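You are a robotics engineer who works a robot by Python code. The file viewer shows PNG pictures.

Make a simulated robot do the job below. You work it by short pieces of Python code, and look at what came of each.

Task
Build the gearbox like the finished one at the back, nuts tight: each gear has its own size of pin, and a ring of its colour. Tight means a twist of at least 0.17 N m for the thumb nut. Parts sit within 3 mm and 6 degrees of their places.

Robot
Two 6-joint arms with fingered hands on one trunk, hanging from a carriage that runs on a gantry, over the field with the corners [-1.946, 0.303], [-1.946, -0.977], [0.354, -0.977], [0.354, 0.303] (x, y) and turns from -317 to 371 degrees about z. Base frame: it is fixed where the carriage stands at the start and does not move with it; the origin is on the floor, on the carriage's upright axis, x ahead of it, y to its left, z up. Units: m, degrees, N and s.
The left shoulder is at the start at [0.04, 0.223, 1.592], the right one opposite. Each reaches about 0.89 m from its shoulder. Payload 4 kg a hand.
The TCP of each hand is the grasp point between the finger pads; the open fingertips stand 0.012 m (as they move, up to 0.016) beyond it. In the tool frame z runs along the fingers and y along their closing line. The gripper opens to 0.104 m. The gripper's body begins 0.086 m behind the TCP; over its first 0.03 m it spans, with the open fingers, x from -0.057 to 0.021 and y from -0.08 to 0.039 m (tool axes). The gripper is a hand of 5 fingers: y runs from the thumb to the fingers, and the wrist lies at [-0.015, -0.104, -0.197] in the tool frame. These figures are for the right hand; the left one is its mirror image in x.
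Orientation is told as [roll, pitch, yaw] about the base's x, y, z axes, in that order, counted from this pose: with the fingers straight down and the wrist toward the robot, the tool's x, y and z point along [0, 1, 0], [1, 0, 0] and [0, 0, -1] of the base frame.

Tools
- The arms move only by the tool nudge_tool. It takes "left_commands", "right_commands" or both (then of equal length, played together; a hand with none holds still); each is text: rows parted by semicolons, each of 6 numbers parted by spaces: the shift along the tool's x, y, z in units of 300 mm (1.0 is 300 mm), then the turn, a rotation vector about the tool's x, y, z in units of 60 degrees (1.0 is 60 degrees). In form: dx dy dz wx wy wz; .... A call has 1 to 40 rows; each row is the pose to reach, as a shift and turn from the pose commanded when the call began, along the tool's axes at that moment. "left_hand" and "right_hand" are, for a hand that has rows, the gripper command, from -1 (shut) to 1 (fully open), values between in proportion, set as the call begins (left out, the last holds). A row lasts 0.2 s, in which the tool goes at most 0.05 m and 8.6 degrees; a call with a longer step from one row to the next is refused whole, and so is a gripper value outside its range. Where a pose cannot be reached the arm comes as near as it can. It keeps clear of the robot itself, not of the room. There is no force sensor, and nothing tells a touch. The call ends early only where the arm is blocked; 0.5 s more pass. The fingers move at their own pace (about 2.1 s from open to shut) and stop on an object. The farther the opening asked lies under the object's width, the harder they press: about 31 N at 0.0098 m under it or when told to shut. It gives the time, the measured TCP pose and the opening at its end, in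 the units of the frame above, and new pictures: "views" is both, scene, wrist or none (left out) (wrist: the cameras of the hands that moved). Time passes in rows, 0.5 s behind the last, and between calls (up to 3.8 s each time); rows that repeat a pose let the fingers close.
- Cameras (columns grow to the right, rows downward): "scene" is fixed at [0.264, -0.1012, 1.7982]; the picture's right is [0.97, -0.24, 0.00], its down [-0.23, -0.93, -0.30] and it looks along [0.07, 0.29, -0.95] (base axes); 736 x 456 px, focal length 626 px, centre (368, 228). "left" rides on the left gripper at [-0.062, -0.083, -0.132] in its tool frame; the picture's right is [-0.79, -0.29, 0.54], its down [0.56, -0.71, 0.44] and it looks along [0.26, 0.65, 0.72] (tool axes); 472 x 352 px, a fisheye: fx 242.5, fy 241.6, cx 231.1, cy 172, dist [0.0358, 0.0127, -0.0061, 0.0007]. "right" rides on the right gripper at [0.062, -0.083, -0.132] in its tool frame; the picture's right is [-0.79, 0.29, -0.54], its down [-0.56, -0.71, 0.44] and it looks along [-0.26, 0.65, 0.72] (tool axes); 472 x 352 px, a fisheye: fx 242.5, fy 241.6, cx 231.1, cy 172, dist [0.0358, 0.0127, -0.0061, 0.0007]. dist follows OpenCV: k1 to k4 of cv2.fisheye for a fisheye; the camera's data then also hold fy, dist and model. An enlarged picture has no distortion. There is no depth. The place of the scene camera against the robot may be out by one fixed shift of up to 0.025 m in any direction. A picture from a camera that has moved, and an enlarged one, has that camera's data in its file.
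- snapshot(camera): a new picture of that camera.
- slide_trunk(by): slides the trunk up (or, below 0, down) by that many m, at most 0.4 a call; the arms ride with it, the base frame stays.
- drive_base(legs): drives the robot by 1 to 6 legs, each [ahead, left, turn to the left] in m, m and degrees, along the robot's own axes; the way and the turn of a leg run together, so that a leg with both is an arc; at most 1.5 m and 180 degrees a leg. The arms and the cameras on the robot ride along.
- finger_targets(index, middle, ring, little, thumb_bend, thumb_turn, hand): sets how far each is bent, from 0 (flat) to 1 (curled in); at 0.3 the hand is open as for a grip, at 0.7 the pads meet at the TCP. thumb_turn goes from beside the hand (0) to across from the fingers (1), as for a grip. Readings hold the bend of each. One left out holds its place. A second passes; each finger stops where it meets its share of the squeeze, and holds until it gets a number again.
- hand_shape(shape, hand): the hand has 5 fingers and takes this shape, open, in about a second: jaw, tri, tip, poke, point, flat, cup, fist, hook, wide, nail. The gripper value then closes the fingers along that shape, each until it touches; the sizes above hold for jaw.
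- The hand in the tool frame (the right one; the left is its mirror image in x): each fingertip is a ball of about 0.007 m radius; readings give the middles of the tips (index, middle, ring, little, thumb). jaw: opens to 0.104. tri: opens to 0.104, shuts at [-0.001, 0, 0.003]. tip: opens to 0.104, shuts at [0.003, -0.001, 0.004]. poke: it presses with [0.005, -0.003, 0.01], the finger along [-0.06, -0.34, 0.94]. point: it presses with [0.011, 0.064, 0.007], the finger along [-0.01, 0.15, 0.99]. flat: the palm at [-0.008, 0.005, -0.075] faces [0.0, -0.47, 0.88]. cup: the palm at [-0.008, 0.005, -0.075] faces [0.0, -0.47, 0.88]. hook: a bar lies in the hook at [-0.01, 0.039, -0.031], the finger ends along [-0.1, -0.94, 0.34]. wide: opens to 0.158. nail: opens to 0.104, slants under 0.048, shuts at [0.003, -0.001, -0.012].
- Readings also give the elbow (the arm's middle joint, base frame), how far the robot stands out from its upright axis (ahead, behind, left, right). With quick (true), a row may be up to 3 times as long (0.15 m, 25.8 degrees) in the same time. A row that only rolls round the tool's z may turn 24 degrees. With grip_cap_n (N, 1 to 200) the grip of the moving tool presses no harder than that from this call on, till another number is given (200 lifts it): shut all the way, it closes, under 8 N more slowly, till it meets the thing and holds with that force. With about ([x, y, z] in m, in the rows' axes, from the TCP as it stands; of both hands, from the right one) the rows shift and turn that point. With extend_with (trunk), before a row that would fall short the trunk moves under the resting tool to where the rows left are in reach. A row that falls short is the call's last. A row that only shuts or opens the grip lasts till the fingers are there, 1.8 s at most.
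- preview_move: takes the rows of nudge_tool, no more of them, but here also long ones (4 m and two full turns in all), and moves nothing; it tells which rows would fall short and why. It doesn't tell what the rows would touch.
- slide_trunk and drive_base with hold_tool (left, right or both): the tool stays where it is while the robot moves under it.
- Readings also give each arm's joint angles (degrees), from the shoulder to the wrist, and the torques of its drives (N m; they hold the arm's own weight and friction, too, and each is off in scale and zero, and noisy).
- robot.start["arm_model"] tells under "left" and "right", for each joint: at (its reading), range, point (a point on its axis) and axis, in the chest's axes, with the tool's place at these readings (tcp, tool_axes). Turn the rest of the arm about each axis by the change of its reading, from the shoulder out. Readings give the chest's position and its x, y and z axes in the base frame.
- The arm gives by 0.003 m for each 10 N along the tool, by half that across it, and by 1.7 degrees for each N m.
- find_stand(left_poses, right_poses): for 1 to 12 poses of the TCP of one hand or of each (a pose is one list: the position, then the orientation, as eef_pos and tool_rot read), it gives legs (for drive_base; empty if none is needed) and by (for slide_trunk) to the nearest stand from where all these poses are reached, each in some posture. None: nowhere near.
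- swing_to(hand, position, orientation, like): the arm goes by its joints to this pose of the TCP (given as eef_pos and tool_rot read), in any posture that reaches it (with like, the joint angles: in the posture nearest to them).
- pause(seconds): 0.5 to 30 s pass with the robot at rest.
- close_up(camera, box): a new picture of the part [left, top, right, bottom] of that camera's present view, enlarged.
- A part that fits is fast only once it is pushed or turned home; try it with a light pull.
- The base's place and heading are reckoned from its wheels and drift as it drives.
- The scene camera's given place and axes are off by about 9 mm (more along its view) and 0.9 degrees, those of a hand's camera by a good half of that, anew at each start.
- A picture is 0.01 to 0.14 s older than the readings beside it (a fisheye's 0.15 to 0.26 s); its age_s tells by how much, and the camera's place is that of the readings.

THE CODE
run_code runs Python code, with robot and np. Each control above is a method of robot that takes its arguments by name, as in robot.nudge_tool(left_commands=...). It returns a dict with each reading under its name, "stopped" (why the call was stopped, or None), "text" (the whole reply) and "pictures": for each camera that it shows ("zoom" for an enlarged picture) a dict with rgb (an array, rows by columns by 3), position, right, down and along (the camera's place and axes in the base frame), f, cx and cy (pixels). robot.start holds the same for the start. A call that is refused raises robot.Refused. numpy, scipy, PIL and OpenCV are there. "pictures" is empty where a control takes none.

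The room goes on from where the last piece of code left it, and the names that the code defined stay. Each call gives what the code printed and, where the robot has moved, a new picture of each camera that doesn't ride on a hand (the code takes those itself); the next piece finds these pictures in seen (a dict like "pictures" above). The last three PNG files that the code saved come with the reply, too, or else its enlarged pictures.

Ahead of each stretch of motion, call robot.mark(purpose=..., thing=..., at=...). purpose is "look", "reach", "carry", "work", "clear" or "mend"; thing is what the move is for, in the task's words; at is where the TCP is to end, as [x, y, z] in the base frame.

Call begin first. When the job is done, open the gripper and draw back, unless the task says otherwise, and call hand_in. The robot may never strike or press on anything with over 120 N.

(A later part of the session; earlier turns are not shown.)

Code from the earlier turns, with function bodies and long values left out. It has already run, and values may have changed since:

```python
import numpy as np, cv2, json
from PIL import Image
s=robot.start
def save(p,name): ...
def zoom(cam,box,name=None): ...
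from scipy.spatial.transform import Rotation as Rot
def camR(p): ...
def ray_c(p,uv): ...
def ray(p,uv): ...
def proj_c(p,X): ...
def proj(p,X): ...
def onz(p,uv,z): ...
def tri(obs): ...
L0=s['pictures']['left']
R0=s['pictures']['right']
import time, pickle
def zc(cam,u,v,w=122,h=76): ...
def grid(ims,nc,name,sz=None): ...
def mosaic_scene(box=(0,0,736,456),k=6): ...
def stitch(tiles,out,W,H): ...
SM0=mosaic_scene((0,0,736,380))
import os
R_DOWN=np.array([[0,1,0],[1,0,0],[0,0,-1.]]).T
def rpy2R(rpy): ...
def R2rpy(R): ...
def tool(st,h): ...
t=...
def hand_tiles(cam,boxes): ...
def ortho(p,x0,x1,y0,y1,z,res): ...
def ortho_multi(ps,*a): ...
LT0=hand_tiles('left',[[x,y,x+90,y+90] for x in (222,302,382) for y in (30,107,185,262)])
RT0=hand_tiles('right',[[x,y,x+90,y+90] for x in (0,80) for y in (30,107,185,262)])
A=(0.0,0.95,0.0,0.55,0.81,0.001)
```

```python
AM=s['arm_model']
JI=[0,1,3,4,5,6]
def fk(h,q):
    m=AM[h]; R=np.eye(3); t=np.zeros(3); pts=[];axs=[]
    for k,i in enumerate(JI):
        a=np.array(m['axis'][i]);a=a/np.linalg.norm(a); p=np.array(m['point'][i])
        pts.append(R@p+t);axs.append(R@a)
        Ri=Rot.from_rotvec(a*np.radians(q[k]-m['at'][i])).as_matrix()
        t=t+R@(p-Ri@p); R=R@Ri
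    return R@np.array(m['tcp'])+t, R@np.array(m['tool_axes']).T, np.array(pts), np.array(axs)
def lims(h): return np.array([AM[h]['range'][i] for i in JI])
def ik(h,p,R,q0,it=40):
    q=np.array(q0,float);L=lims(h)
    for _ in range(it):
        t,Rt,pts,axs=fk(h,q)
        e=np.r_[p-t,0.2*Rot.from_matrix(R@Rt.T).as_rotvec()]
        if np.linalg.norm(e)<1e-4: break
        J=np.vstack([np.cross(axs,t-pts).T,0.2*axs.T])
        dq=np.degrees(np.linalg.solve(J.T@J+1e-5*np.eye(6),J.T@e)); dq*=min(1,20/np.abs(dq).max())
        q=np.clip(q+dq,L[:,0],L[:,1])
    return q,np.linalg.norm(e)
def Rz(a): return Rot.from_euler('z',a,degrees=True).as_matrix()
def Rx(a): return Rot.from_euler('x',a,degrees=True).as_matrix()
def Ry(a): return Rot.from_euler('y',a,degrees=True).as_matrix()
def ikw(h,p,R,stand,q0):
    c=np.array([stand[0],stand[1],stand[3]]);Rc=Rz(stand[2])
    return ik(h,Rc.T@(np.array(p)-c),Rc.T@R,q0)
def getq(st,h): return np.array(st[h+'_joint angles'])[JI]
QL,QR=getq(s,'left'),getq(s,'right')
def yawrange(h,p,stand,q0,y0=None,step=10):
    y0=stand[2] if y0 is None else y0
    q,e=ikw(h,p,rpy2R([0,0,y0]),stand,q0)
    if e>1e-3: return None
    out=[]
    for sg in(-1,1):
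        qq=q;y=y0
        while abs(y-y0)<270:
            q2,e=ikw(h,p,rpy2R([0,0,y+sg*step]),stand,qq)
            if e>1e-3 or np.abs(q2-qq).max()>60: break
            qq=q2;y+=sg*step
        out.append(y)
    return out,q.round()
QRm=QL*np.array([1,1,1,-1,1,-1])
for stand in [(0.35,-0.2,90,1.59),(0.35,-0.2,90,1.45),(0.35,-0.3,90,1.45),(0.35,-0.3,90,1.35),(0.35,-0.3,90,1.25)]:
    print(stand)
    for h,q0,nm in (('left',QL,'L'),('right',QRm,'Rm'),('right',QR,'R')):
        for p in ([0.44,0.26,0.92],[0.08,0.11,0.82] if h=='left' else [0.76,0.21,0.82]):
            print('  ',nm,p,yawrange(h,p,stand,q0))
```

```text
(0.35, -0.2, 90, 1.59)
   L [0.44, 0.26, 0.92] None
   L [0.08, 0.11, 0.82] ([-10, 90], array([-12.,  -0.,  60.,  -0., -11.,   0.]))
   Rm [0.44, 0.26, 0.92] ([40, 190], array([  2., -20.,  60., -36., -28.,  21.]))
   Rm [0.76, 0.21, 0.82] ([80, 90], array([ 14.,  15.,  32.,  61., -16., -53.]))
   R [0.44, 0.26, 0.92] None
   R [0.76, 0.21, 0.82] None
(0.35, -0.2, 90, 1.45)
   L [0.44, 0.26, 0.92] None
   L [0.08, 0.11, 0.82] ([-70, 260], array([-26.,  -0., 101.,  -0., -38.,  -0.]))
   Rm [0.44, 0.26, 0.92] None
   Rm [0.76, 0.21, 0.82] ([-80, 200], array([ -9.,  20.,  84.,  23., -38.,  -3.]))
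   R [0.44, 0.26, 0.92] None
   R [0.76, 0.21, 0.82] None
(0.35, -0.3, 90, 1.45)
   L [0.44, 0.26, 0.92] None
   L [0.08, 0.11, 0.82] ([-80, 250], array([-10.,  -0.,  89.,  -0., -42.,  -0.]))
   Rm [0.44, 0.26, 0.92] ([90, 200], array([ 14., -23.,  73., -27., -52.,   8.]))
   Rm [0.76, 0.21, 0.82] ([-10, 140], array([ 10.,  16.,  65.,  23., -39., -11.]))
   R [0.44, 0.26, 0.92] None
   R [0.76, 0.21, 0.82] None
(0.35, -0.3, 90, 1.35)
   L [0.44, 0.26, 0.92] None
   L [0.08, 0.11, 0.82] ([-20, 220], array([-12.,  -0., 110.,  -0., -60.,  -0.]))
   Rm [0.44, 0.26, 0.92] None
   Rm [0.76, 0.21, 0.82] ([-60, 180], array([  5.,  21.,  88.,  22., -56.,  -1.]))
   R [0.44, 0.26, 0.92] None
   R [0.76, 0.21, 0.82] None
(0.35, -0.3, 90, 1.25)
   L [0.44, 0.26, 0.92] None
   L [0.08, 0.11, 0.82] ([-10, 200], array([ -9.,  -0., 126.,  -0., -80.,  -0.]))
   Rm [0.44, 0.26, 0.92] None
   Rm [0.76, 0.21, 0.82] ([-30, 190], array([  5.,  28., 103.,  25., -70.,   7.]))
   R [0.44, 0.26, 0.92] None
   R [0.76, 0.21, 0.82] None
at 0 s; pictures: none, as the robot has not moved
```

```python
def rotm(a,ang):
    c,s_=np.cos(ang),np.sin(ang);K=np.array([[0,-a[2],a[1]],[a[2],0,-a[0]],[-a[1],a[0],0]]);return np.eye(3)+s_*K+(1-c)*K@K
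_AX={h:[np.array(AM[h]['axis'][i])/np.linalg.norm(AM[h]['axis'][i]) for i in JI] for h in('left','right')}
_PT={h:[np.array(AM[h]['point'][i]) for i in JI] for h in('left','right')}
_AT={h:np.array(AM[h]['at'])[JI] for h in('left','right')}
def fkb(h,Q):
    Q=np.atleast_2d(Q);n=len(Q);R=np.tile(np.eye(3),(n,1,1));t=np.zeros((n,3));pts=[];axs=[]
    for k in range(6):
        a=_AX[h][k];p=_PT[h][k];pts.append(R@p+t);axs.append(R@a)
        an=np.radians(Q[:,k]-_AT[h][k]);K=np.array([[0,-a[2],a[1]],[a[2],0,-a[0]],[-a[1],a[0],0]])
        Ri=np.eye(3)+np.sin(an)[:,None,None]*K+(1-np.cos(an))[:,None,None]*(K@K)
        t=t+np.einsum('nij,nj->ni',R,p-Ri@p);R=R@Ri
    return R@np.array(AM[h]['tcp'])+t,R@np.array(AM[h]['tool_axes']).T,np.stack(pts,1),np.stack(axs,1)
def ikb(h,P,Rr,Q0,it=25):
    Q=np.array(Q0,float);L=lims(h)
    for _ in range(it):
        t,Rt,pts,axs=fkb(h,Q)
        e=np.concatenate([P-t,0.2*Rot.from_matrix(Rr@Rt.transpose(0,2,1)).as_rotvec()],1)
        J=np.concatenate([np.cross(axs,t[:,None]-pts),0.2*axs],2) # n,6(j),6
        dq=np.degrees(np.linalg.solve(J@J.transpose(0,2,1)+1e-5*np.eye(6),(J@e[...,None]))[...,0])
        dq*=np.minimum(1,20/(np.abs(dq).max(1)+1e-9))[:,None]
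        Q=np.clip(Q+dq,L[:,0],L[:,1])
    return Q,np.linalg.norm(e,axis=1)
YAWS=np.arange(-90,241,15)
def reachmap(h,pts,stand):
    c=np.array([stand[0],stand[1],stand[3]]);Rc=Rz(stand[2])
    P=np.repeat((np.array(pts)-c)@Rc,len(YAWS),0)
    Rr=np.tile(np.array([Rc.T@rpy2R([0,0,y]) for y in YAWS]),(len(pts),1,1))
    Q,e=ikb(h,P,Rr,np.tile([0,10,80,0,-40,0.],(len(P),1)))
    return (e<1e-3).reshape(len(pts),-1),Q.reshape(len(pts),-1,6)
PL={'asm':[0.44,0.26,0.90],'asmH':[0.44,0.26,1.02],'motor':[0.04,0.44,0.83],'c3s':[0.09,0.29,0.83],'y':[0.07,0.10,0.82],'b':[0.275,0.095,0.82],'c3m':[0.365,0.125,0.83],'bear':[0.44,0.1,0.82],'yring':[0.44,0.47,0.83]}
PR={'asm':[0.44,0.26,0.90],'asmH':[0.44,0.26,1.02],'rodL':[0.40,0.26,0.96],'bear':[0.44,0.1,0.82],'c3m':[0.365,0.125,0.83],'yring':[0.44,0.47,0.83],'wring':[0.545,0.19,0.82],'cover':[0.575,0.355,0.82],'bring':[0.67,0.25,0.83],'n1':[0.76,0.21,0.82],'n2':[0.68,0.115,0.82]}
def showstand(stand):
    print(stand,' yaws',YAWS[0],'..',YAWS[-1])
    for h,PP in(('left',PL),('right',PR)):
        ok,Q=reachmap(h,list(PP.values()),stand)
        for k,o in zip(PP,ok): print('   %s %-6s'%(h[0],k),''.join(('#' if y%90 else 'X') if a else ('.' if y%90 else '|') for a,y in zip(o,YAWS)))
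for st in [(0,0,0,1.55),(0.1,-0.2,45,1.5),(0.2,-0.3,60,1.45),(0.35,-0.35,75,1.4),(0.05,-0.1,35,1.5)]: showstand(st)
```

```text
(0, 0, 0, 1.55)  yaws -90 .. 240
   l asm    X#####X#####X###..|...#
   l asmH   X#####X#####X###..|...#
   l motor  X#####|..###X#####|.###
   l c3s    X#####X.####X#####|####
   l y      X#####|####.|.....|####
   l b      X#####X###..|.....X####
   l c3m    X#####X#####X#....|...#
   l bear   |#####X###..|.....|....
   l yring  |.....X#####|.....|....
   r asm    |.....|.....|.....|....
   r asmH   |.....|.....|.....|....
   r rodL   |.....|.....|.....|....
   r bear   |.....|.....|.....|....
   r c3m    |.....|.....|.....|....
   r yring  |.....|.....|.....|....
   r wring  |.....|.....|.....|....
   r cover  |.....|.....|.....|....
   r bring  |.....|.....|.....|....
   r n1     |.....|.....|.....|....
   r n2     |.....|.....|.....|....
(0.1, -0.2, 45, 1.5)  yaws -90 .. 240
   l asm    |...##X#####X#....|....
   l asmH   |#####X##...|.....|....
   l motor  |.....X#####X#####|....
   l c3s    X#####X#####X#####X##.#
   l y      X#####X#####X#####X##.#
   l b      X#####X##...|.....|..##
   l c3m    |#####X#....|.....|....
   l bear   |..###|.....|.....|....
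   l yring  |.....|.....|.....|....
   r asm    |.....|.....|.....|....
   r asmH   |.....|.....|.....|....
   r rodL   |.....|.....|.....|....
   r bear   |.....|....#X###..|....
   r c3m    |.....|.....|.###.|....
   r yring  |.....|.....|.....|....
   r wring  |.....|.....|.....|....
   r cover  |.....|.....|.....|....
   r bring  |.....|.....|.....|....
   r n1     |.....|.....|.....|....
   r n2     |.....|.....|.....|....
(0.2, -0.3, 60, 1.45)  yaws -90 .. 240
   l asm    |....#X#####|.....|....
   l asmH   |..###X##...|.....|....
   l motor  |.....|...##X##...|....
   l c3s    |...##X#####X#####X#...
   l y      X#####X#####X#####X###.
   l b      X#####X####.|.....|##.#
   l c3m    |#####X##...|.....|....
   l bear   |..###X.....|.....|....
   l yring  |.....|.....|.....|....
   r asm    |.....|.....|.....|....
   r asmH   |.....|.....|...#.|....
   r rodL   |.....|.....|.....|....
   r bear   |.....|.....|#####|....
   r c3m    |.....|.....|.....|....
   r yring  |.....|.....|.....|....
   r wring  |.....|..###X#....|....
   r cover  |.....|.....|.....|....
   r bring  |.....|.....|.....|....
   r n1     |.....|.....|.....|....
   r n2     |.....|#####X#....|....
(0.35, -0.35, 75, 1.4)  yaws -90 .. 240
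   l asm    |....#X#####|.....|....
   l asmH   |...##X###..|.....|....
   l motor  |.....|.....|.....|....
   l c3s    |.....|.####X#####X....
   l y      |.####X#####X#####X###.
   l b      |.####X#####X##..#X###.
   l c3m    X#####X####.|.....|....
   l bear   |#####X#....|.....|....
   l yring  |.....|.....|.....|....
   r asm    |.....|.....|.....|....
   r asmH   |.....|.....|.....|....
   r rodL   |.....|.....|.....|....
   r bear   |.....|.....|.....X##..
   r c3m    |.....|.....|.....|....
   r yring  |.....|.....|.....|....
   r wring  |.....|.....X####.|....
   r cover  |.....|.....|.....|....
   r bring  |.....|..###X#....|....
   r n1     |.....|.####X#....|....
   r n2     |...##X#####X#####X....
(0.05, -0.1, 35, 1.5)  yaws -90 .. 240
   l asm    |.####X##...|.....|....
   l asmH   X#####X.....|.....|....
   l motor  X#####X#####X#####X##..
   l c3s    X#####X#####X#####X#.##
   l y      X#####X#####X.....|..##
   l b      X#####|.....|.....|...#
   l c3m    X####.|.....|.....|....
   l bear   |..#..|.....|.....|....
   l yring  |.....|.....|.....|....
   r asm    |.....|.....|.....|....
   r asmH   |.....|.....|.....|....
   r rodL   |.....|.....|.....|....
   r bear   |.....|#####X###..|....
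   r c3m    |.....|.....|#####|....
   r yring  |.....|.....|.....|....
   r wring  |.....|.....|.....|....
   r cover  |.....|.....|.....|....
   r bring  |.....|.....|.....|....
   r n1     |.....|.....|.....|....
   r n2     |.....|.....|.....|....
at 0 s; pictures: none, as the robot has not moved
```

```python
YAWS=np.arange(-135,181,15)
PA=dict(PL);PA.update({k:PR[k] for k in('wring','cover','bring','n1','n2')}); PA['rodR']=[0.483,0.26,0.96];PA['rodL']=[0.397,0.26,0.96]
def showL(x,y,hd,zs):
    print((x,y,hd),zs,' yaws',YAWS[0],'..',YAWS[-1])
    oks=[reachmap('left',list(PA.values()),(x,y,hd,z))[0] for z in zs]
    for i,k in enumerate(PA): print('   %-6s'%k,'   '.join(''.join(('#' if y%90 else 'X') if a else ('.' if y%90 else '|') for a,y in zip(o[i],YAWS)) for o in oks))
showL(0,0,0,[1.59,1.5,1.42,1.34,1.26])
showL(0.06,-0.04,0,[1.59,1.5,1.42,1.34,1.26])
print(robot.find_stand(left_poses=[[0.76,0.21,0.82,0,0,0],[0.44,0.26,0.96,0,0,0]])['text'])
```

```text
(0, 0, 0) [1.59, 1.5, 1.42, 1.34, 1.26]  yaws -135 .. 180
   asm    ...X#####X#####X#....|   ###X#####X#####X#####|   ..#X#####X#####X###..|   ...X#####X#####X#....|   ...X#####X#####X.....|
   asmH   ###X#####X#####X#####|   ..#X#####X#####X##...|   ...X#####X#####X#....|   ...|#####X###..X.....|   ...|####.|##...|.....|
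   motor  ###X#####X#..##X#####|   ###X#####X.####X#####|   ###X#....|...##X####.X   ...|.....|.....|####.X   ...|.....|.....|.....|
   c3s    ###X#####X.####X#####|   ###X#####X#####X#####|   ###X#####X#####X#####|   ###X.....|...#.|..##.|   ...|.....|.....|.....|
   y      ###X#####|#####|.....X   ###X#####|##...|.....|   .##X###..|.....|.....|   ...|.....|.....|.....|   ...|.....|.....|.....|
   b      ###X#####X#####|.....|   ###X#####|.....|.....X   ###X###..|.....|.....|   ..#X#....|.....|.....|   ...|.....|.....|.....|
   c3m    ...X#####X####.|.....|   ###X#####X##...|..#..X   ###X#####|.....|.....|   ..#X###..|.....|.....|   ...|##...|.....|.....|
   bear   ...|..##.X.....|.....|   ..#X#####X#####|.....|   ###X#####|.....|.....|   .##X####.|.....|.....|   ...X###..|.....|.....|
   yring  ...|.....|.....|.....|   ...|...##X#####X#....|   ...|#####X#####X####.|   ###X#####X#####X####.|   ..#X#####X#####X#....|
   wring  ...|.....|.....|.....|   ...|..###X###..|.....|   ...X#####X#####X.....|   .##X#####X#####X##...|   ..#X#####X#####X##...X
   cover  ...|.....|.....|.....|   ...|.....|#....|.....|   ...|..###X#####|.....|   ...|#####X#####X#....|   ...X#####X#####X###..|
   bring  ...|.....|.....|.....|   ...|.....|.....|.....|   ...|.....X#....|.....|   ...|..###X####.|.....|   ...|.####X#####|.....|
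   n1     ...|.....|.....|.....|   ...|.....|.....|.....|   ...|.....|.....|.....|   ...|.....|.....|.....|   ...|.....|.....|.....|
   n2     ...|.....|.....|.....|   ...|.....|.....|.....|   ...|.....|.....|.....|   ...|..###X##...|.....|   ...|.####X####.|.....|
   rodR   ..#X#####X#####X##...|   ###X#####X#####X#####|   ..#X#####X#####X##...|   ...X#####X#####X#....|   ...|#####X#####X.....|
   rodL   ###X#####X#####X#####|   .##X#####X#####X###..|   ..#X#####X#####X#....|   ...X#####X##...|#....|   ...X#####X##...|.....|
(0.06, -0.04, 0) [1.59, 1.5, 1.42, 1.34, 1.26]  yaws -135 .. 180
   asm    .##X#####X#####X####.|   ###X#####X#####X#####|   ..#X#####X#####X##...|   ..#X#####X#####X#....|   ..#X#####X#####X.....|
   asmH   .##X#####X#####X###..|   ..#X#####X#####X##...|   ..#X#####X#####X#....|   ..#X####.X#####X.....|   ..#X##...|...#.|.....|
   motor  .##|...##X##..#X#####|   ###X####.X#.###X#####|   ###|.....|.....|####.X   ...|.....|.....|.....|   ...|.....|.....|.....|
   c3s    ###X#####X#####X#####|   ###X#####|.####X#####|   ###X#....|...##X#####|   #..|.....|.....X####.|   ...|.....|.....|###..|
   y      ###X#####X#####X###..X   ###X#####X####.|.....|   ###X##...|.....|.....|   .##X.....|.....|.....|   ...|.....|.....|.....|
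   b      ###X#####|#####X###..X   ###X#####X##...|.....|   ###X####.|.....|.....|   ..#X###..|.....|.....|   ...|#....|.....|.....|
   c3m    ###X#####X#####X#....|   ###X#####X####.|.###.X   .##X#####X.....|.....|   ..#X####.|.....|.....|   ...|####.|.....|.....|
   bear   ...|#####X###..|.....|   ###X#####X#####X###..|   ###X#####X.....|...#.X   ..#X####.|.....|.....|   ...|###..|.....|.....|
   yring  ...|.....|.#...|.....|   ...|..###X#####X###..|   ...X#####X#####X#####|   .##X#####X#####X###..|   ..#X####.|.####X#....|
   wring  ...|.....|.....|.....|   ...|#####X#####X.....|   .##X#####X#####X###..|   .##X#####X#####X####.|   ...X#####X#####X#....|
   cover  ...|.....|.....|.....|   ...|...##X#####|.....|   ...|.####X#####X#....|   ...X#####X#####X####.|   ..#X#####X#####X##...|
   bring  ...|.....|.....|.....|   ...|.....|.....|.....|   ...|..###X####.|.....|   ...|#####X#####X.....|   ...X#####X#####X##...|
   n1     ...|.....|.....|.....|   ...|.....|.....|.....|   ...|.....|.....|.....|   ...|....#X##...|.....|   ...|..###X####.|.....|
   n2     ...|.....|.....|.....|   ...|.....|.....|.....|   ...|..###X###..|.....|   ...|#####X#####|.....|   ...X#####X#####X.....|
   rodR   ###X#####X#####X#####|   .##X#####X#####X###..|   ..#X#####X#####X#....|   ...X#####X#####X.....|   ...X#####X#####|.....|
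   rodL   ###X#####X#####X#####|   .##X#####X#####X###..|   ..#X#####X#####X#....|   ..#X#####X#####X#....|   ..#X.....|..###X.....|
legs: [[0.225, -0.075, 0.0]]
by: -0.2
at 0 s; pictures: scene
```

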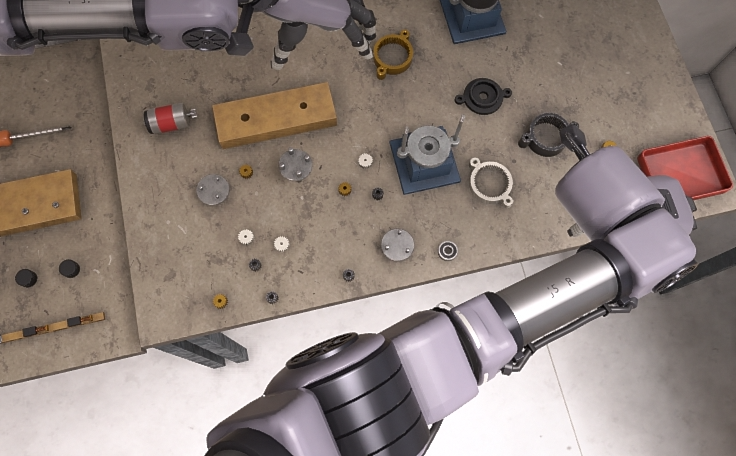

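```python
MOUNT={}
for h,p in (('left',L0),('right',R0)):
    t,R=tool(s,h); MOUNT[h]=(np.array([-0.062 if h=='left' else 0.062,-0.083,-0.132]),R.T@camR(p))
def fakecam(h,t,R):
    p=dict(L0);p['position']=t+R@MOUNT[h][0];C=R@MOUNT[h][1];p['right'],p['down'],p['along']=C.T;return p
rng=np.random.default_rng(0)
N=60000
rp=np.stack([rng.uniform(-50,50,N),rng.uniform(-60,30,N),rng.uniform(0,130,N)],1)
Rr=Rot.from_euler('zyx',rp[:,::-1]*[0,1,1],degrees=True).as_matrix()
Rr=Rot.from_euler('xyz',rp,degrees=True).as_matrix()@R_DOWN
camp=np.stack([rng.uniform(0.45,0.68,N),rng.uniform(-0.15,0.05,N),rng.uniform(0.98,1.08,N)],1)
T=camp-Rr@MOUNT['right'][0]
C=Rr@MOUNT['right'][1]
ok=np.ones(N,bool)
for X in ([0.39,0.26,0.87],[0.49,0.26,0.87],[0.39,0.26,1.0],[0.49,0.26,1.0],[0.61,0.52,1.02],[0.61,0.52,0.86]):
    uv=proj_c(L0,np.einsum('nji,nj->ni',C,np.array(X)-camp))
    ok&=(uv[:,0]>25)&(uv[:,1]>20)&(uv[:,1]<330)&((uv[:,0]<190)|((uv[:,1]<100)&(uv[:,0]<400)))
corn=np.array([[x,y,z] for x in(-0.061,0.024) for y in(-0.068,0.074) for z in(-0.129,0.011)])
W=T[:,None]+np.einsum('nij,kj->nki',Rr,corn)
ok&=(W[...,1].max(1)<0.055)
idx=np.where(ok)[0];print(len(idx))
res={}
for nm,q0 in(('flip',QR),('norm',np.array([10,0,70,0,-40,0.]))):
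    good=np.ones(len(idx),bool);Qs=[]
    for z in(1.52,1.35):
        Q,e=ikb('right',T[idx]-[0,0,z],Rr[idx],np.tile(q0,(len(idx),1)),40)
        L=lims('right');good&=(e<1e-3)&((Q-L[:,0]).min(1)>3)&((L[:,1]-Q).min(1)>3);Qs.append(Q)
    d=np.array([0.44,0.26,0.92])-camp[idx];az=np.degrees(np.arctan2(d[:,1],d[:,0]));dist=np.linalg.norm(d,axis=1)
    sc=az/100-dist*3;print(nm,good.sum())
    for j in sorted(np.where(good)[0],key=lambda j:-sc[j])[:8]:
        print(T[idx[j]].round(3),rp[idx[j]].round(),camp[idx[j]].round(3),az[j].round(),dist[j].round(3),Qs[0][j].round(),Qs[1][j].round())
```

```text
74
flip 0
norm 14
[ 0.62  -0.016  1.026] [-20. -35.  90.] [ 0.517 -0.143  1.064] 101.0 0.435 [  40.   -3.   39.   75.  -69. -114.] [ 32.  -5.  82.  64. -82. -79.]
[ 0.52  -0.022  0.929] [ 17. -19.  68.] [ 0.453 -0.131  1.038] 92.0 0.409 [ 37.  -5.  30.  59. -69. -86.] [ 24.  -8.  84.  50. -94. -52.]
[ 0.566 -0.028  0.978] [  0. -30.  65.] [ 0.452 -0.127  1.053] 92.0 0.409 [ 23.  -5.  61.  62. -63. -84.] [ 20.  -8.  95.  50. -80. -57.]
[ 0.57  -0.012  1.009] [-11. -47.  82.] [ 0.466 -0.142  1.03 ] 94.0 0.418 [  33.   -0.   40.   89.  -73. -114.] [ 22.  -2.  89.  77. -77. -74.]
[ 0.57  -0.019  0.994] [-29. -44.  95.] [ 0.463 -0.148  0.999] 93.0 0.416 [  32.    0.   39.   91.  -72. -129.] [ 20.  -2.  90.  77. -75. -89.]
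[ 0.584 -0.028  1.012] [-15. -41.  80.] [ 0.468 -0.145  1.04 ] 94.0 0.423 [  26.   -1.   55.   82.  -66. -106.] [ 21.  -3.  93.  68. -75. -72.]
[ 0.58  -0.017  1.016] [ 10. -43.  65.] [ 0.48  -0.144  1.062] 96.0 0.43 [ 36.  -0.  38.  85. -71. -97.] [ 26.  -2.  86.  73. -78. -58.]
[ 0.546 -0.007  1.016] [-34. -46. 107.] [ 0.459 -0.15   1.009] 93.0 0.42 [  31.    0.   43.   91.  -80. -129.] [ 20.  -1.  90.  84. -82. -91.]
at 0 s; pictures: none, as the robot has not moved
```

```python
N=40000
camp=np.stack([rng.uniform(0.45,0.70,N),rng.uniform(-0.12,0.08,N),rng.uniform(0.97,1.08,N)],1)
uv=np.stack([rng.uniform(60,300,N),rng.uniform(50,300,N)],1)
dc=ray_c(L0,uv); dw=np.array([0.44,0.26,0.925])-camp; dist=np.linalg.norm(dw,axis=1); dw/=dist[:,None]
ax=np.cross(dc,dw);an=np.arccos((dc*dw).sum(1));C=Rot.from_rotvec(dw*rng.uniform(-np.pi,np.pi,N)[:,None])*Rot.from_rotvec(ax/np.linalg.norm(ax,axis=1)[:,None]*an[:,None]);C=C.as_matrix()
Rr=C@MOUNT['right'][1].T;T=camp-Rr@MOUNT['right'][0]
ok=np.ones(N,bool)
for X in ([0.39,0.26,0.87],[0.49,0.26,0.87],[0.39,0.26,1.0],[0.49,0.26,1.0],[0.61,0.52,1.02],[0.61,0.52,0.86]):
    u=proj_c(L0,np.einsum('nji,nj->ni',C,np.array(X)-camp))
    ok&=(u[:,0]>20)&(u[:,1]>15)&(u[:,1]<330)&((u[:,0]<190)|((u[:,1]<105)&(u[:,0]<400)))
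W=T[:,None]+np.einsum('nij,kj->nki',Rr,corn)
ok&=(W[...,1].max(1)<0.10)&(W[...,2].min(1)>0.87)
idx=np.where(ok)[0];print(len(idx))
for nm,q0 in(('flip',QR),('norm',np.array([10,0,70,0,-40,0.]))):
    good=np.ones(len(idx),bool);Qs=[]
    for z in(1.52,1.35):
        Q,e=ikb('right',T[idx]-[0,0,z],Rr[idx],np.tile(q0,(len(idx),1)),40)
        L=lims('right');good&=(e<1e-3)&((Q-L[:,0]).min(1)>3)&((L[:,1]-Q).min(1)>3);Qs.append(Q)
    az=np.degrees(np.arctan2(dw[idx,1],dw[idx,0]))
    sc=az/100-dist[idx]*3;print(nm,good.sum())
    for j in sorted(np.where(good)[0],key=lambda j:-sc[j])[:10]:
        i=idx[j];print(T[i].round(3),R2rpy(Rr[i]).round(),camp[i].round(3),az[j].round(),dist[i].round(3),uv[i].round(),Qs[0][j].round(),Qs[1][j].round())
```

```text
568
flip 20
[0.623 0.039 1.082] [-61. -26. 127.] [ 0.555 -0.112  1.053] 107.0 0.409 [99. 53.] [  44.   -5.   33.   85.  -78. -155.] [  34.   -8.   80.   76.  -84. -117.]
[0.576 0.027 0.997] [-52. -36. 112.] [ 0.476 -0.106  0.975] 96.0 0.371 [119.  65.] [  33.   -4.   33.   93.  -70. -153.] [  19.   -8.   89.   74.  -74. -110.]
[0.516 0.051 1.053] [-67. -33. 145.] [ 0.486 -0.106  1.003] 97.0 0.377 [100. 159.] [  35.   -5.   36.   88.  -94. -159.] [  24.   -7.   87.   89.  -95. -120.]
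[0.473 0.056 1.077] [-75. -40. 156.] [ 0.459 -0.095  1.004] 93.0 0.364 [ 64. 216.] [  32.   -5.   40.   95. -104. -156.] [  21.   -6.   89.  101.  -98. -117.]
[0.543 0.044 1.081] [-70. -21. 144.] [ 0.516 -0.116  1.039] 101.0 0.4 [109. 121.] [  30.   -5.   54.   83.  -92. -157.] [  27.   -7.   90.   83.  -96. -124.]
[0.489 0.056 1.083] [-68. -37. 146.] [ 0.457 -0.098  1.025] 93.0 0.373 [ 70. 188.] [  24.   -5.   59.   92.  -95. -145.] [  19.   -8.   96.   92.  -94. -112.]
[0.49  0.039 1.059] [-76. -25. 152.] [ 0.479 -0.117  0.999] 96.0 0.386 [ 99. 169.] [  28.   -4.   48.   89.  -99. -164.] [  20.   -5.   92.   93.  -99. -128.]
[0.526 0.041 1.116] [-79. -18. 146.] [ 0.502 -0.114  1.056] 99.0 0.401 [ 82. 108.] [  23.   -5.   69.   88.  -92. -157.] [  23.   -6.   99.   88.  -93. -127.]
[0.568 0.03  1.086] [-69. -22. 127.] [ 0.495 -0.115  1.044] 98.0 0.397 [107.  63.] [  21.   -5.   70.   83.  -76. -149.] [  21.   -9.  100.   73.  -83. -118.]
[0.532 0.044 1.138] [-79. -19. 151.] [ 0.523 -0.113  1.079] 103.0 0.412 [ 65. 118.] [  28.   -5.   64.   89.  -97. -155.] [  29.   -6.   94.   92.  -97. -125.]
norm 65
[0.429 0.056 0.979] [-115.   52.  155.] [ 0.515 -0.088  0.975] 102.0 0.359 [151. 185.] [ 25.  -8.  42.  64. -92. 101.] [  11.  -12.   94.   67. -110.  136.]
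[0.434 0.053 1.021] [-128.   44.  144.] [ 0.516 -0.088  0.984] 102.0 0.361 [156. 127.] [ 26.  -6.  39.  77. -97.  99.] [  11.   -9.   94.   82. -106.  140.]
[0.413 0.056 1.032] [-132.   56.  142.] [ 0.501 -0.086  1.026] 100.0 0.366 [153. 132.] [ 14.  -8.  65.  68. -98. 103.] [   8.  -12.  104.   72. -110.  134.]
[0.541 0.035 0.95 ] [65. 10.  7.] [ 0.491 -0.066  1.074] 99.0 0.362 [ 86. 281.] [ 26.  -8.  44.  65. -50. -12.] [ 15. -15.  90.  41. -72.  21.]
[0.399 0.031 1.061] [-135.   32.  145.] [ 0.489 -0.092  0.989] 98.0 0.361 [113.  71.] [  21.   -4.   47.   88. -109.  106.] [   8.   -4.   97.  100. -107.  146.]
[0.411 0.039 1.071] [-148.   50.  134.] [ 0.511 -0.091  1.041] 101.0 0.377 [158.  75.] [  18.   -5.   60.   80. -105.   97.] [  11.   -7.  101.   89. -109.  133.]
[0.498 0.033 0.942] [61. 10. 25.] [ 0.48  -0.069  1.074] 97.0 0.364 [104. 194.] [ 32.  -8.  34.  60. -63. -23.] [ 19. -13.  87.  45. -87.  10.]
[0.425 0.038 1.062] [-128.   39.  144.] [ 0.503 -0.102  1.013] 100.0 0.378 [145.  95.] [  16.   -5.   61.   83. -102.  115.] [   9.   -6.  102.   90. -105.  150.]
[0.417 0.032 1.057] [169.  59.  99.] [ 0.524 -0.096  1.067] 103.0 0.393 [195.  93.] [  23.   -5.   51.   75. -102.   67.] [  14.   -7.   96.   84. -110.  104.]
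[0.393 0.035 1.042] [-143.   43.  133.] [ 0.478 -0.101  0.994] 96.0 0.369 [143.  87.] [  15.   -4.   54.   85. -102.   96.] [   4.   -6.  101.   92. -104.  133.]
at 0 s; pictures: none, as the robot has not moved
```

```python
N=150000
camp=np.stack([rng.uniform(0.47,0.62,N),rng.uniform(-0.13,0.0,N),rng.uniform(1.03,1.09,N)],1)
uv=np.stack([rng.uniform(60,300,N),rng.uniform(50,300,N)],1)
dc=ray_c(L0,uv); dw=np.array([0.44,0.26,0.925])-camp; dist=np.linalg.norm(dw,axis=1); dw/=dist[:,None]
ax=np.cross(dc,dw);an=np.arccos((dc*dw).sum(1));C=(Rot.from_rotvec(dw*rng.uniform(-np.pi,np.pi,N)[:,None])*Rot.from_rotvec(ax/np.linalg.norm(ax,axis=1)[:,None]*an[:,None])).as_matrix()
Rr=C@MOUNT['right'][1].T;T=camp-Rr@MOUNT['right'][0]
def vis(X):
    u=proj_c(L0,np.einsum('nji,nj->ni',C,np.array(X)-camp))
    return (u[:,0]>20)&(u[:,1]>15)&(u[:,1]<335)&((u[:,0]<185)|((u[:,1]<100)&(u[:,0]<430)))
ok=np.ones(N,bool)
for X in ([0.39,0.26,0.87],[0.49,0.26,0.87],[0.39,0.26,1.0],[0.49,0.26,1.0],[0.61,0.52,1.02],[0.61,0.52,0.86]): ok&=vis(X)
keys=['motor','c3s','y','b','c3m','bear','yring','wring','cover','bring']
V=np.stack([vis(PA[k]) for k in keys]+[vis([0.23,0.29,0.85])],1)
W=T[:,None]+np.einsum('nij,kj->nki',Rr,corn)
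ok&=(W[...,1].max(1)<0.09)&(W[...,2].min(1)>0.89)
idx=np.where(ok)[0];print(len(idx))
good=np.ones(len(idx),bool);Qs=[]
for z in(1.52,1.35):
    Q,e=ikb('right',T[idx]-[0,0,z],Rr[idx],np.tile([25,-5,50,80,-70,-80.],(len(idx),1)),40)
    L=lims('right');good&=(e<1e-3)&((Q-L[:,0]).min(1)>4)&((L[:,1]-Q).min(1)>4);Qs.append(Q)
sc=V[idx].sum(1)*0.03-dist[idx]*3
for j in sorted(np.where(good)[0],key=lambda j:-sc[j])[:12]:
    i=idx[j];print(T[i].round(3),R2rpy(Rr[i]).round(),camp[i].round(3),dist[i].round(3),uv[i].round(),Qs[0][j].round(),V[i].astype(int))
```

```text
3204
[0.534 0.017 0.941] [30. -9. 49.] [ 0.475 -0.069  1.072] 0.362 [ 96. 108.] [ 37. -10.  33.  50. -63. -57.] [0 0 0 0 1 1 1 1 1 0 0]
[0.51  0.023 0.955] [46. -3. 38.] [ 0.47  -0.074  1.087] 0.372 [105. 157.] [ 31.  -9.  42.  55. -68. -39.] [0 0 0 0 1 1 1 0 1 0 1]
[0.398 0.038 1.069] [-145.   47.  137.] [ 0.499 -0.091  1.032] 0.372 [143.  72.] [  16.   -5.   61.   81. -107.  100.] [0 1 1 1 0 0 1 0 0 0 1]
[0.577 0.007 0.96 ] [  8. -28.  61.] [ 0.471 -0.092  1.044] 0.373 [73. 86.] [ 32.  -7.  43.  64. -59. -85.] [0 0 0 0 0 1 1 1 1 1 0]
[0.54  0.02  0.962] [ 42. -13.  35.] [ 0.472 -0.078  1.08 ] 0.373 [ 74. 176.] [ 31.  -7.  43.  62. -62. -48.] [0 0 0 0 1 1 1 1 1 0 0]
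[0.466 0.036 1.077] [-70. -19. 154.] [ 0.47  -0.128  1.039] 0.405 [108. 194.] [  21.   -6.   69.   81. -104. -153.] [1 1 0 1 1 0 1 0 1 1 1]
[0.526 0.024 0.959] [44. -6. 39.] [ 0.48  -0.072  1.088] 0.372 [ 96. 161.] [ 35.  -8.  36.  57. -65. -45.] [0 0 0 0 1 1 1 0 1 0 0]
[0.533 0.024 0.955] [47. -9. 36.] [ 0.481 -0.079  1.077] 0.374 [ 89. 175.] [ 42.  -6.  20.  67. -61. -54.] [0 0 0 0 1 1 1 0 1 0 0]
[0.582 0.01  0.988] [ 13. -30.  58.] [ 0.479 -0.094  1.07 ] 0.385 [ 61. 119.] [ 31.  -7.  48.  64. -62. -79.] [0 0 0 0 0 1 1 1 1 1 0]
[0.539 0.002 0.953] [ 30. -12.  50.] [ 0.476 -0.092  1.077] 0.385 [ 97. 117.] [ 36.  -8.  37.  54. -66. -60.] [0 0 0 0 1 1 1 1 1 0 0]
[0.552 0.008 0.961] [  6. -16.  77.] [ 0.48  -0.095  1.072] 0.387 [149.  75.] [ 37. -11.  39.  46. -70. -84.] [0 0 0 0 1 1 1 1 0 0 1]
[ 0.544 -0.012  0.946] [ 29. -11.  47.] [ 0.476 -0.097  1.073] 0.389 [ 82. 107.] [ 34.  -7.  40.  52. -64. -56.] [0 0 0 0 1 1 1 1 1 0 0]
at 0 s; pictures: none, as the robot has not moved
```

```python
TO=np.array([0.555,-0.005,0.975]);RO=[10,-18,75]
for z in (1.59,1.55,1.50,1.42,1.34):
    print(z,ikw('right',TO,rpy2R(RO),(0,0,0,z),[30,-8,45,50,-70,-80]))
q1,_=ikw('right',TO,rpy2R(RO),(0,0,0,1.50),[30,-8,45,50,-70,-80])
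for a in np.linspace(0,1,9):
    t,R,pts,_=fk('right',QR+(q1-QR)*a); print(round(a,2),t+[0,0,1.5],R2rpy(R).round(),t+[0,0,1.5]+R@MOUNT['right'][0])
pc=fakecam('right',TO,rpy2R(RO))
for k,v in list(PA.items())+[('model',[0.61,0.52,0.9]),('modeltop',[0.61,0.52,1.02])]: print(k,proj(pc,v).round())
```

```text
1.59 (array([ 50.533 ,  -6.6418,   5.    ,  58.6307, -59.1561, -99.9629]), np.float64(0.032893519018916524))
1.55 (array([  55.5472,   -7.077 ,    2.    ,   60.509 ,  -59.6206, -101.5113]), np.float64(0.008580821971910003))
1.5 (array([ 35.4026,  -8.757 ,  47.9427,  49.1302, -77.1953, -77.4183]), np.float64(1.8767020096390757e-06))
1.42 (array([ 31.2454, -10.4756,  69.294 ,  45.6701, -88.6967, -64.438 ]), np.float64(2.767638604311825e-07))
1.34 (array([ 32.3216, -11.9532,  81.8942,  44.8628, -97.9202, -54.3248]), np.float64(3.913472229989076e-05))
0.0 [0.6217 0.0353 0.9541] [-0.  0. -0.] [0.5388 0.0974 1.0861]
0.12 [0.6809 0.0091 0.981 ] [ -2. -18.  -1.] [0.5638 0.0776 1.0797]
0.25 [0.7213 0.0021 1.018 ] [ -3. -33.   4.] [0.577  0.0608 1.0803]
0.38 [0.7388 0.0135 1.051 ] [ -5. -45.  15.] [0.5771 0.0462 1.0815]
0.5 [0.7329 0.0356 1.0681] [ -9. -51.  32.] [0.5656 0.0294 1.0792]
0.62 [0.7062 0.0557 1.0635] [-12. -50.  49.] [0.5463 0.0058 1.0736]
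0.75 [0.6637 0.0607 1.0394] [-10. -44.  63.] [ 0.5239 -0.0275  1.0689]
0.88 [0.6112 0.0412 1.0052] [ -1. -33.  70.] [ 0.5029 -0.069   1.0706]
1.0 [ 0.555 -0.005  0.975] [ 10. -18.  75.] [ 0.4865 -0.1134  1.0832]
asm [[136. 104.]]
asmH [[162.  36.]]
motor [[10. 52.]]
c3s [[-16.  76.]]
y [[-94. 123.]]
b [[-12. 167.]]
c3m [[ 52. 169.]]
bear [[ 94. 205.]]
yring [[149.  97.]]
wring [[173. 185.]]
cover [[194. 141.]]
bring [[238. 182.]]
n1 [[276. 211.]]
n2 [[249. 241.]]
rodR [[173.  81.]]
rodL [[123.  62.]]
model [[221.  92.]]
modeltop [[242.  53.]]
at 0 s; pictures: none, as the robot has not moved
```

```python
LOG=[]
def upd(r,tag=''):
    global st
    st=r; LOG.append((tag,{k:v for k,v in r.items() if k not in('pictures','text')}))
    if r.get('stopped'): print('STOPPED',r['stopped'])
    return r
def brief(h='left'):
    print(h,'pos',np.array(st[h+'_eef_pos']),'rot',st[h+'_tool_rot'],'w',st[h+'_gripper_width'],'q',st[h+'_joint angles'],'chest',st['chest position'],'t',st['time'])
robot.mark(purpose='look',thing='the finished gearbox at the back',at=list(TO))
upd(robot.slide_trunk(by=-0.09)); brief();brief('right')
upd(robot.hand_shape(shape='fist',hand='right'))
like=[35.4,-8.8,0,47.9,49.1,-77.2,-77.4]
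upd(robot.swing_to(hand='right',position=list(TO),orientation=RO,like=like)); print(st['text'])
p=robot.snapshot(camera='right')['pictures']['right']; save(p,'r1.png')
```

```text
left pos [0.3052 0.3294 0.986 ] rot [0.0, 0.0, 0.0] w 0.1035 q [-33.4, 17.8, 0.0, 123.5, 7.4, -52.5, 12.3] chest [0.0, -0.0003, 1.5027] t 1.6
right pos [0.6237 0.0359 0.9576] rot [0.0, -0.1, 0.0] w 0.1037 q [32.7, -18.6, 0.0, 46.3, 153.4, 45.0, -161.9] chest [0.0, -0.0003, 1.5027] t 1.6
time: 6.6
left_eef_pos: [0.3051, 0.3293, 0.9856]
left_tool_rot: [0.0, 0.0, 0.0]
left_gripper_width: 0.1035
left_shape: jaw
left_bend: [0.3, 0.3, 0.3, 0.3, 0.3, 0.98]
left_fingertips: [[-0.0114, 0.0578, 0.0034], [0.0105, 0.059, 0.0044], [0.0313, 0.0585, 0.0004], [0.0563, 0.0552, -0.0185], [0.0003, -0.0594, 0.0015]]
left_joint angles: [-33.3, 17.8, 0.0, 123.4, 7.4, -52.4, 12.3]
left_joint torques: [0.26, 3.76, -0.04, 7.57, -1.02, 0.72, 0.05]
left_elbow: [-0.1161, 0.3275, 1.2133]
right_eef_pos: [0.5574, -0.0044, 0.9751]
right_tool_rot: [10.1, -17.9, 75.1]
right_gripper_width: 0.0002
right_shape: fist
right_bend: [1.0, 1.0, 1.0, 1.0, 0.86, 0.85]
right_fingertips: [[0.0065, -0.0051, -0.0586], [-0.0098, -0.0065, -0.0572], [-0.0259, -0.0085, -0.063], [-0.042, -0.0112, -0.0663], [0.0203, 0.0184, -0.0203]]
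right_joint angles: [35.9, -8.7, 0.0, 46.7, 49.2, -76.9, -77.9]
right_joint torques: [19.61, -2.16, 0.66, 7.32, 0.38, -0.09, 0.08]
right_elbow: [0.2629, -0.171, 1.2439]
trunk travel left (down, up): [-0.675, 0.125]
robot x, y, heading: [-0.001, -0.0, 0.0]
stands out: [0.629, 0.182, 0.393, 0.286]
chest position: [-0.0001, -0.0003, 1.5026]
chest axes: [[1.0, 0.0, 0.0], [0.0, 1.0, 0.0], [0.0, 0.0, 1.0]]
at 7 s; pictures: scene, r1.png
```

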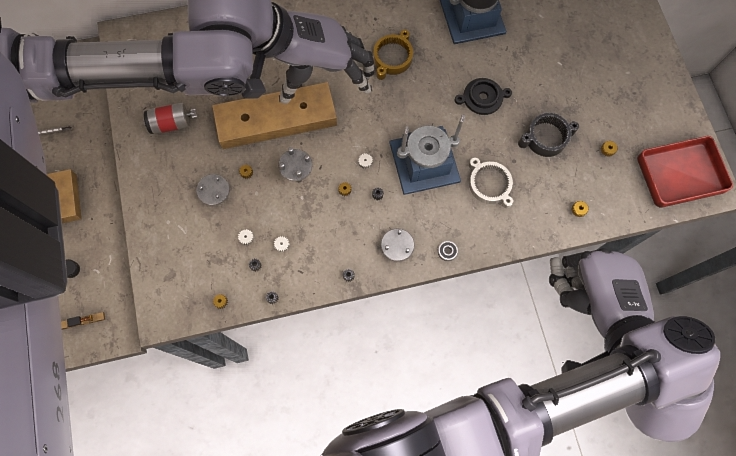

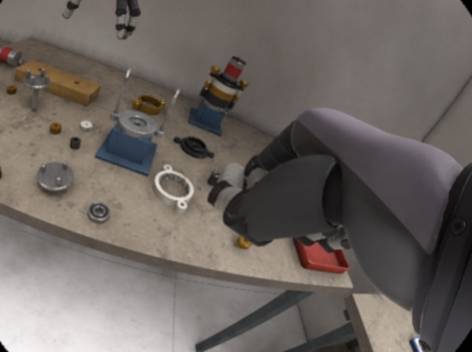

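```python
_n=[0]
def show(im,tag='v'):
    _n[0]+=1; nm='%s%03d.png'%(tag,_n[0]); Image.fromarray(np.asarray(im).astype(np.uint8)).save(nm); return nm
def showgrid(ims,nc,tag='g',sz=None):
    _n[0]+=1; nm='%s%03d.png'%(tag,_n[0]); grid(ims,nc,nm,sz); return nm
def snap(cam): return robot.snapshot(camera=cam)['pictures'][cam]
def lookat(pos,X,f,W,H,up=(0,0,1)):
    a=np.array(X,float)-pos;a/=np.linalg.norm(a);r=np.cross(a,up);r/=np.linalg.norm(r);d=np.cross(a,r)
    return dict(position=np.array(pos),right=r,down=d,along=a,f=f,cx=W/2,cy=H/2,W=W,H=H)
def render(v,tiles):
    W,H=v['W'],v['H'];u,w=np.meshgrid(np.arange(W)+.5,np.arange(H)+.5)
    D=ray(v,np.stack([u.ravel(),w.ravel()],1));acc=0;wt=0
    for p in tiles:
        Pc=D@camR(p);uv=proj_c(p,Pc)-0.5;uv[Pc[:,2]<0.02]=-1e4
        mx=uv[:,0].reshape(H,W).astype(np.float32);my=uv[:,1].reshape(H,W).astype(np.float32)
        im=np.asarray(p['rgb']).astype(np.uint8);h_,w_=im.shape[:2]
        m=np.minimum(np.minimum(mx,w_-1-mx),np.minimum(my,h_-1-my)).clip(0,30)
        acc=acc+cv2.remap(im,mx,my,cv2.INTER_CUBIC).astype(np.float32)*m[...,None];wt=wt+m
    o=dict(v);o['rgb']=(acc/np.maximum(wt,1e-6)[...,None]).astype(np.uint8);return o
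R1=snap('right')
for w in (120,80,60,40,20):
    p=zoom('right',[225-w/2,92-w/2,225+w/2,92+w/2]);print(w,p['f'],p['cx'],p['cy'])
    if w==80: a=p
    if w==60: b=p
v=render(lookat(R1['position'],onz(R1,(225,92),0.93),2800,600,900),[a,b])
T2=[zoom('right',[x,y,x+56,y+56]) for x in(92,136) for y in(60,104,140)]
v2=render(lookat(R1['position'],onz(R1,(138,122),0.89),2000,800,900),T2)
showgrid([v['rgb'],v2['rgb']],2)
```

```text
120 817.5 260.2 539.6
80 1257.7 270.8 681.9
60 1692.4 282.0 826.9
40 1760.8 283.0 843.9
20 1760.8 282.1 840.3
at 7 s; pictures: g001.png
```

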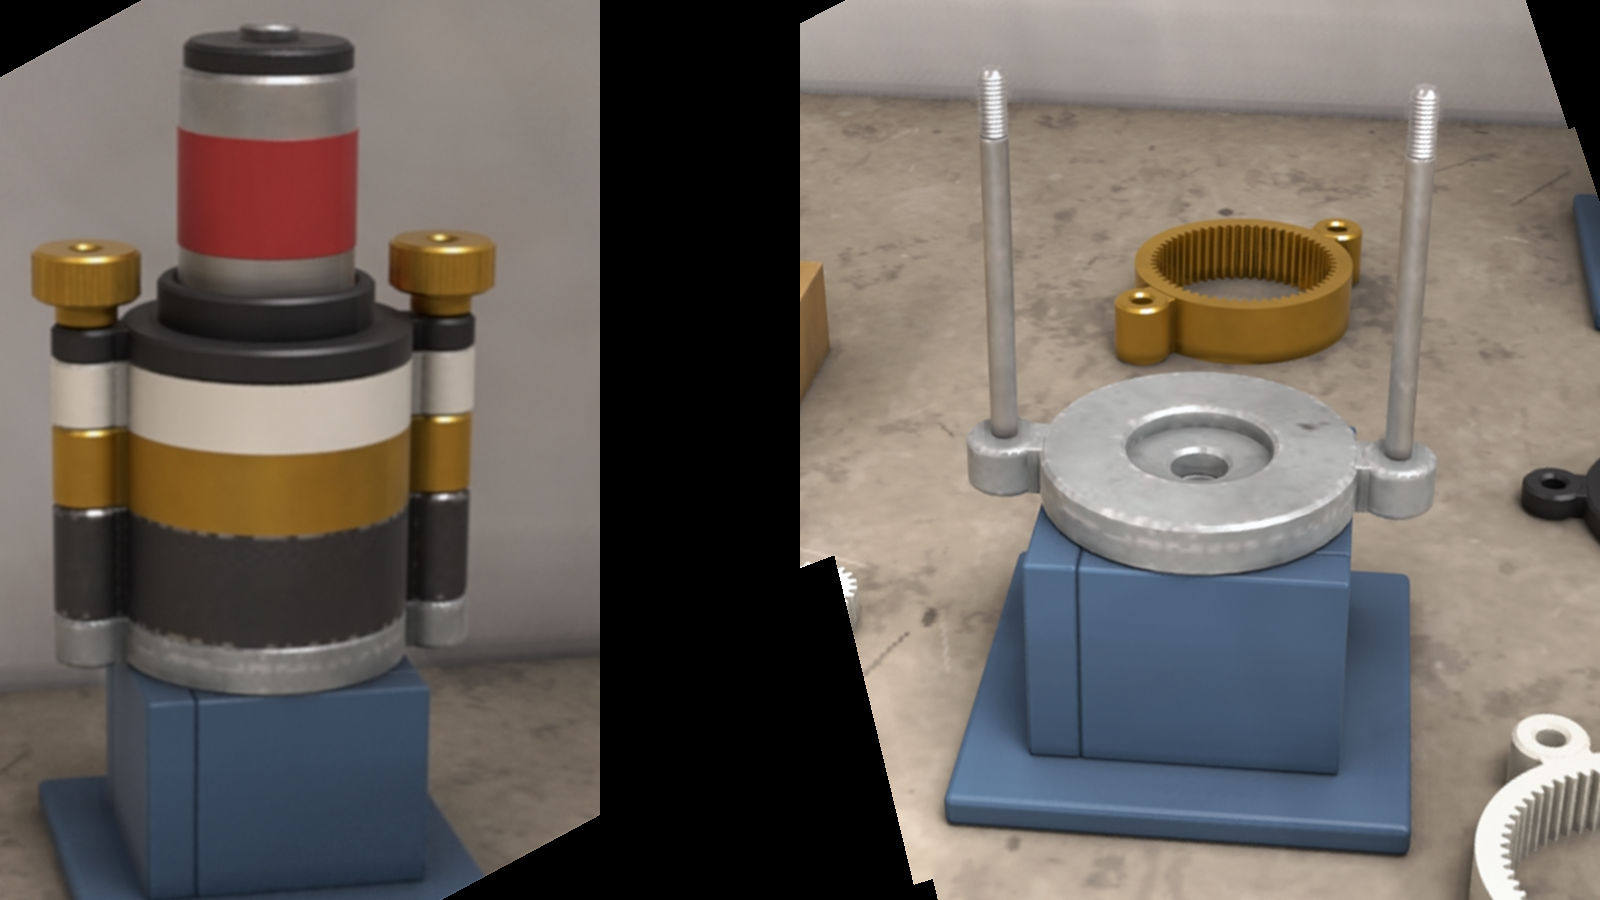

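```python
L1=snap('left')
for h,p,ss in (('left',L0,s),('right',R0,s),('left',L1,st),('right',R1,st)):
    t,R=tool(ss,h); print(h,R.T@(p['position']-t),Rot.from_matrix(MOUNT[h][1].T@R.T@camR(p)).as_rotvec(degrees=True))
    tf,Rf,_,_=fk(h,getq(ss,h)); print('   fk-eef',tf+np.array(ss['chest position'])-t,Rot.from_matrix(Rf@R.T).as_rotvec(degrees=True))
def tiles_for(cam,base,pts,w=58,step=50):
    uv=proj(base,pts); fw=(np.atleast_2d(pts)-base['position'])@base['along']>0
    uv=uv[fw&(uv[:,0]>0)&(uv[:,0]<472)&(uv[:,1]>0)&(uv[:,1]<352)]
    cells=sorted({(int(u//step),int(v//step)) for u,v in uv}); T=[]
    for i,j in cells:
        x=int(np.clip(i*step-(w-step)//2,0,472-w));y=int(np.clip(j*step-(w-step)//2,0,352-w))
        T.append(zoom(cam,[x,y,x+w,y+w]))
    return T
GP=np.array([[x,y,0.81] for x in np.arange(0.0,0.88,0.01) for y in np.arange(0.07,0.58,0.01)])
t0=time.time()
RT1=tiles_for('right',R1,GP); LT1=tiles_for('left',L1,GP); print(len(RT1),len(LT1),time.time()-t0)
SM1=mosaic_scene((100,0,736,350))
A=(0.0,0.9,0.05,0.6,0.81,0.001)
showgrid([ortho_multi([SM1],*A)[0],ortho_multi(LT1,*A)[0],ortho_multi(RT1,*A)[0]],2)
```

```text
left [-0.0614 -0.0843 -0.1308] [0. 0. 0.]
   fk-eef [-0.0011 -0.0009 -0.0001] [-0.0477  0.0528  0.0472]
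right [ 0.0617 -0.0825 -0.1323] [0. 0. 0.]
   fk-eef [-0.0009 -0.0024 -0.0007] [-0.0362  0.008  -0.029 ]
left [-0.0598 -0.0829 -0.1331] [ 0.1475 -0.0244 -0.0446]
   fk-eef [0.0007 0.0006 0.002 ] [ 0.0273 -0.0666  0.033 ]
right [ 0.0642 -0.0829 -0.132 ] [-0.0777 -0.0176 -0.0095]
   fk-eef [-0.0026 -0.0012  0.0002] [-0.063   0.0579  0.008 ]
29 51 58.990872383117676
at 7 s; pictures: g002.png
```

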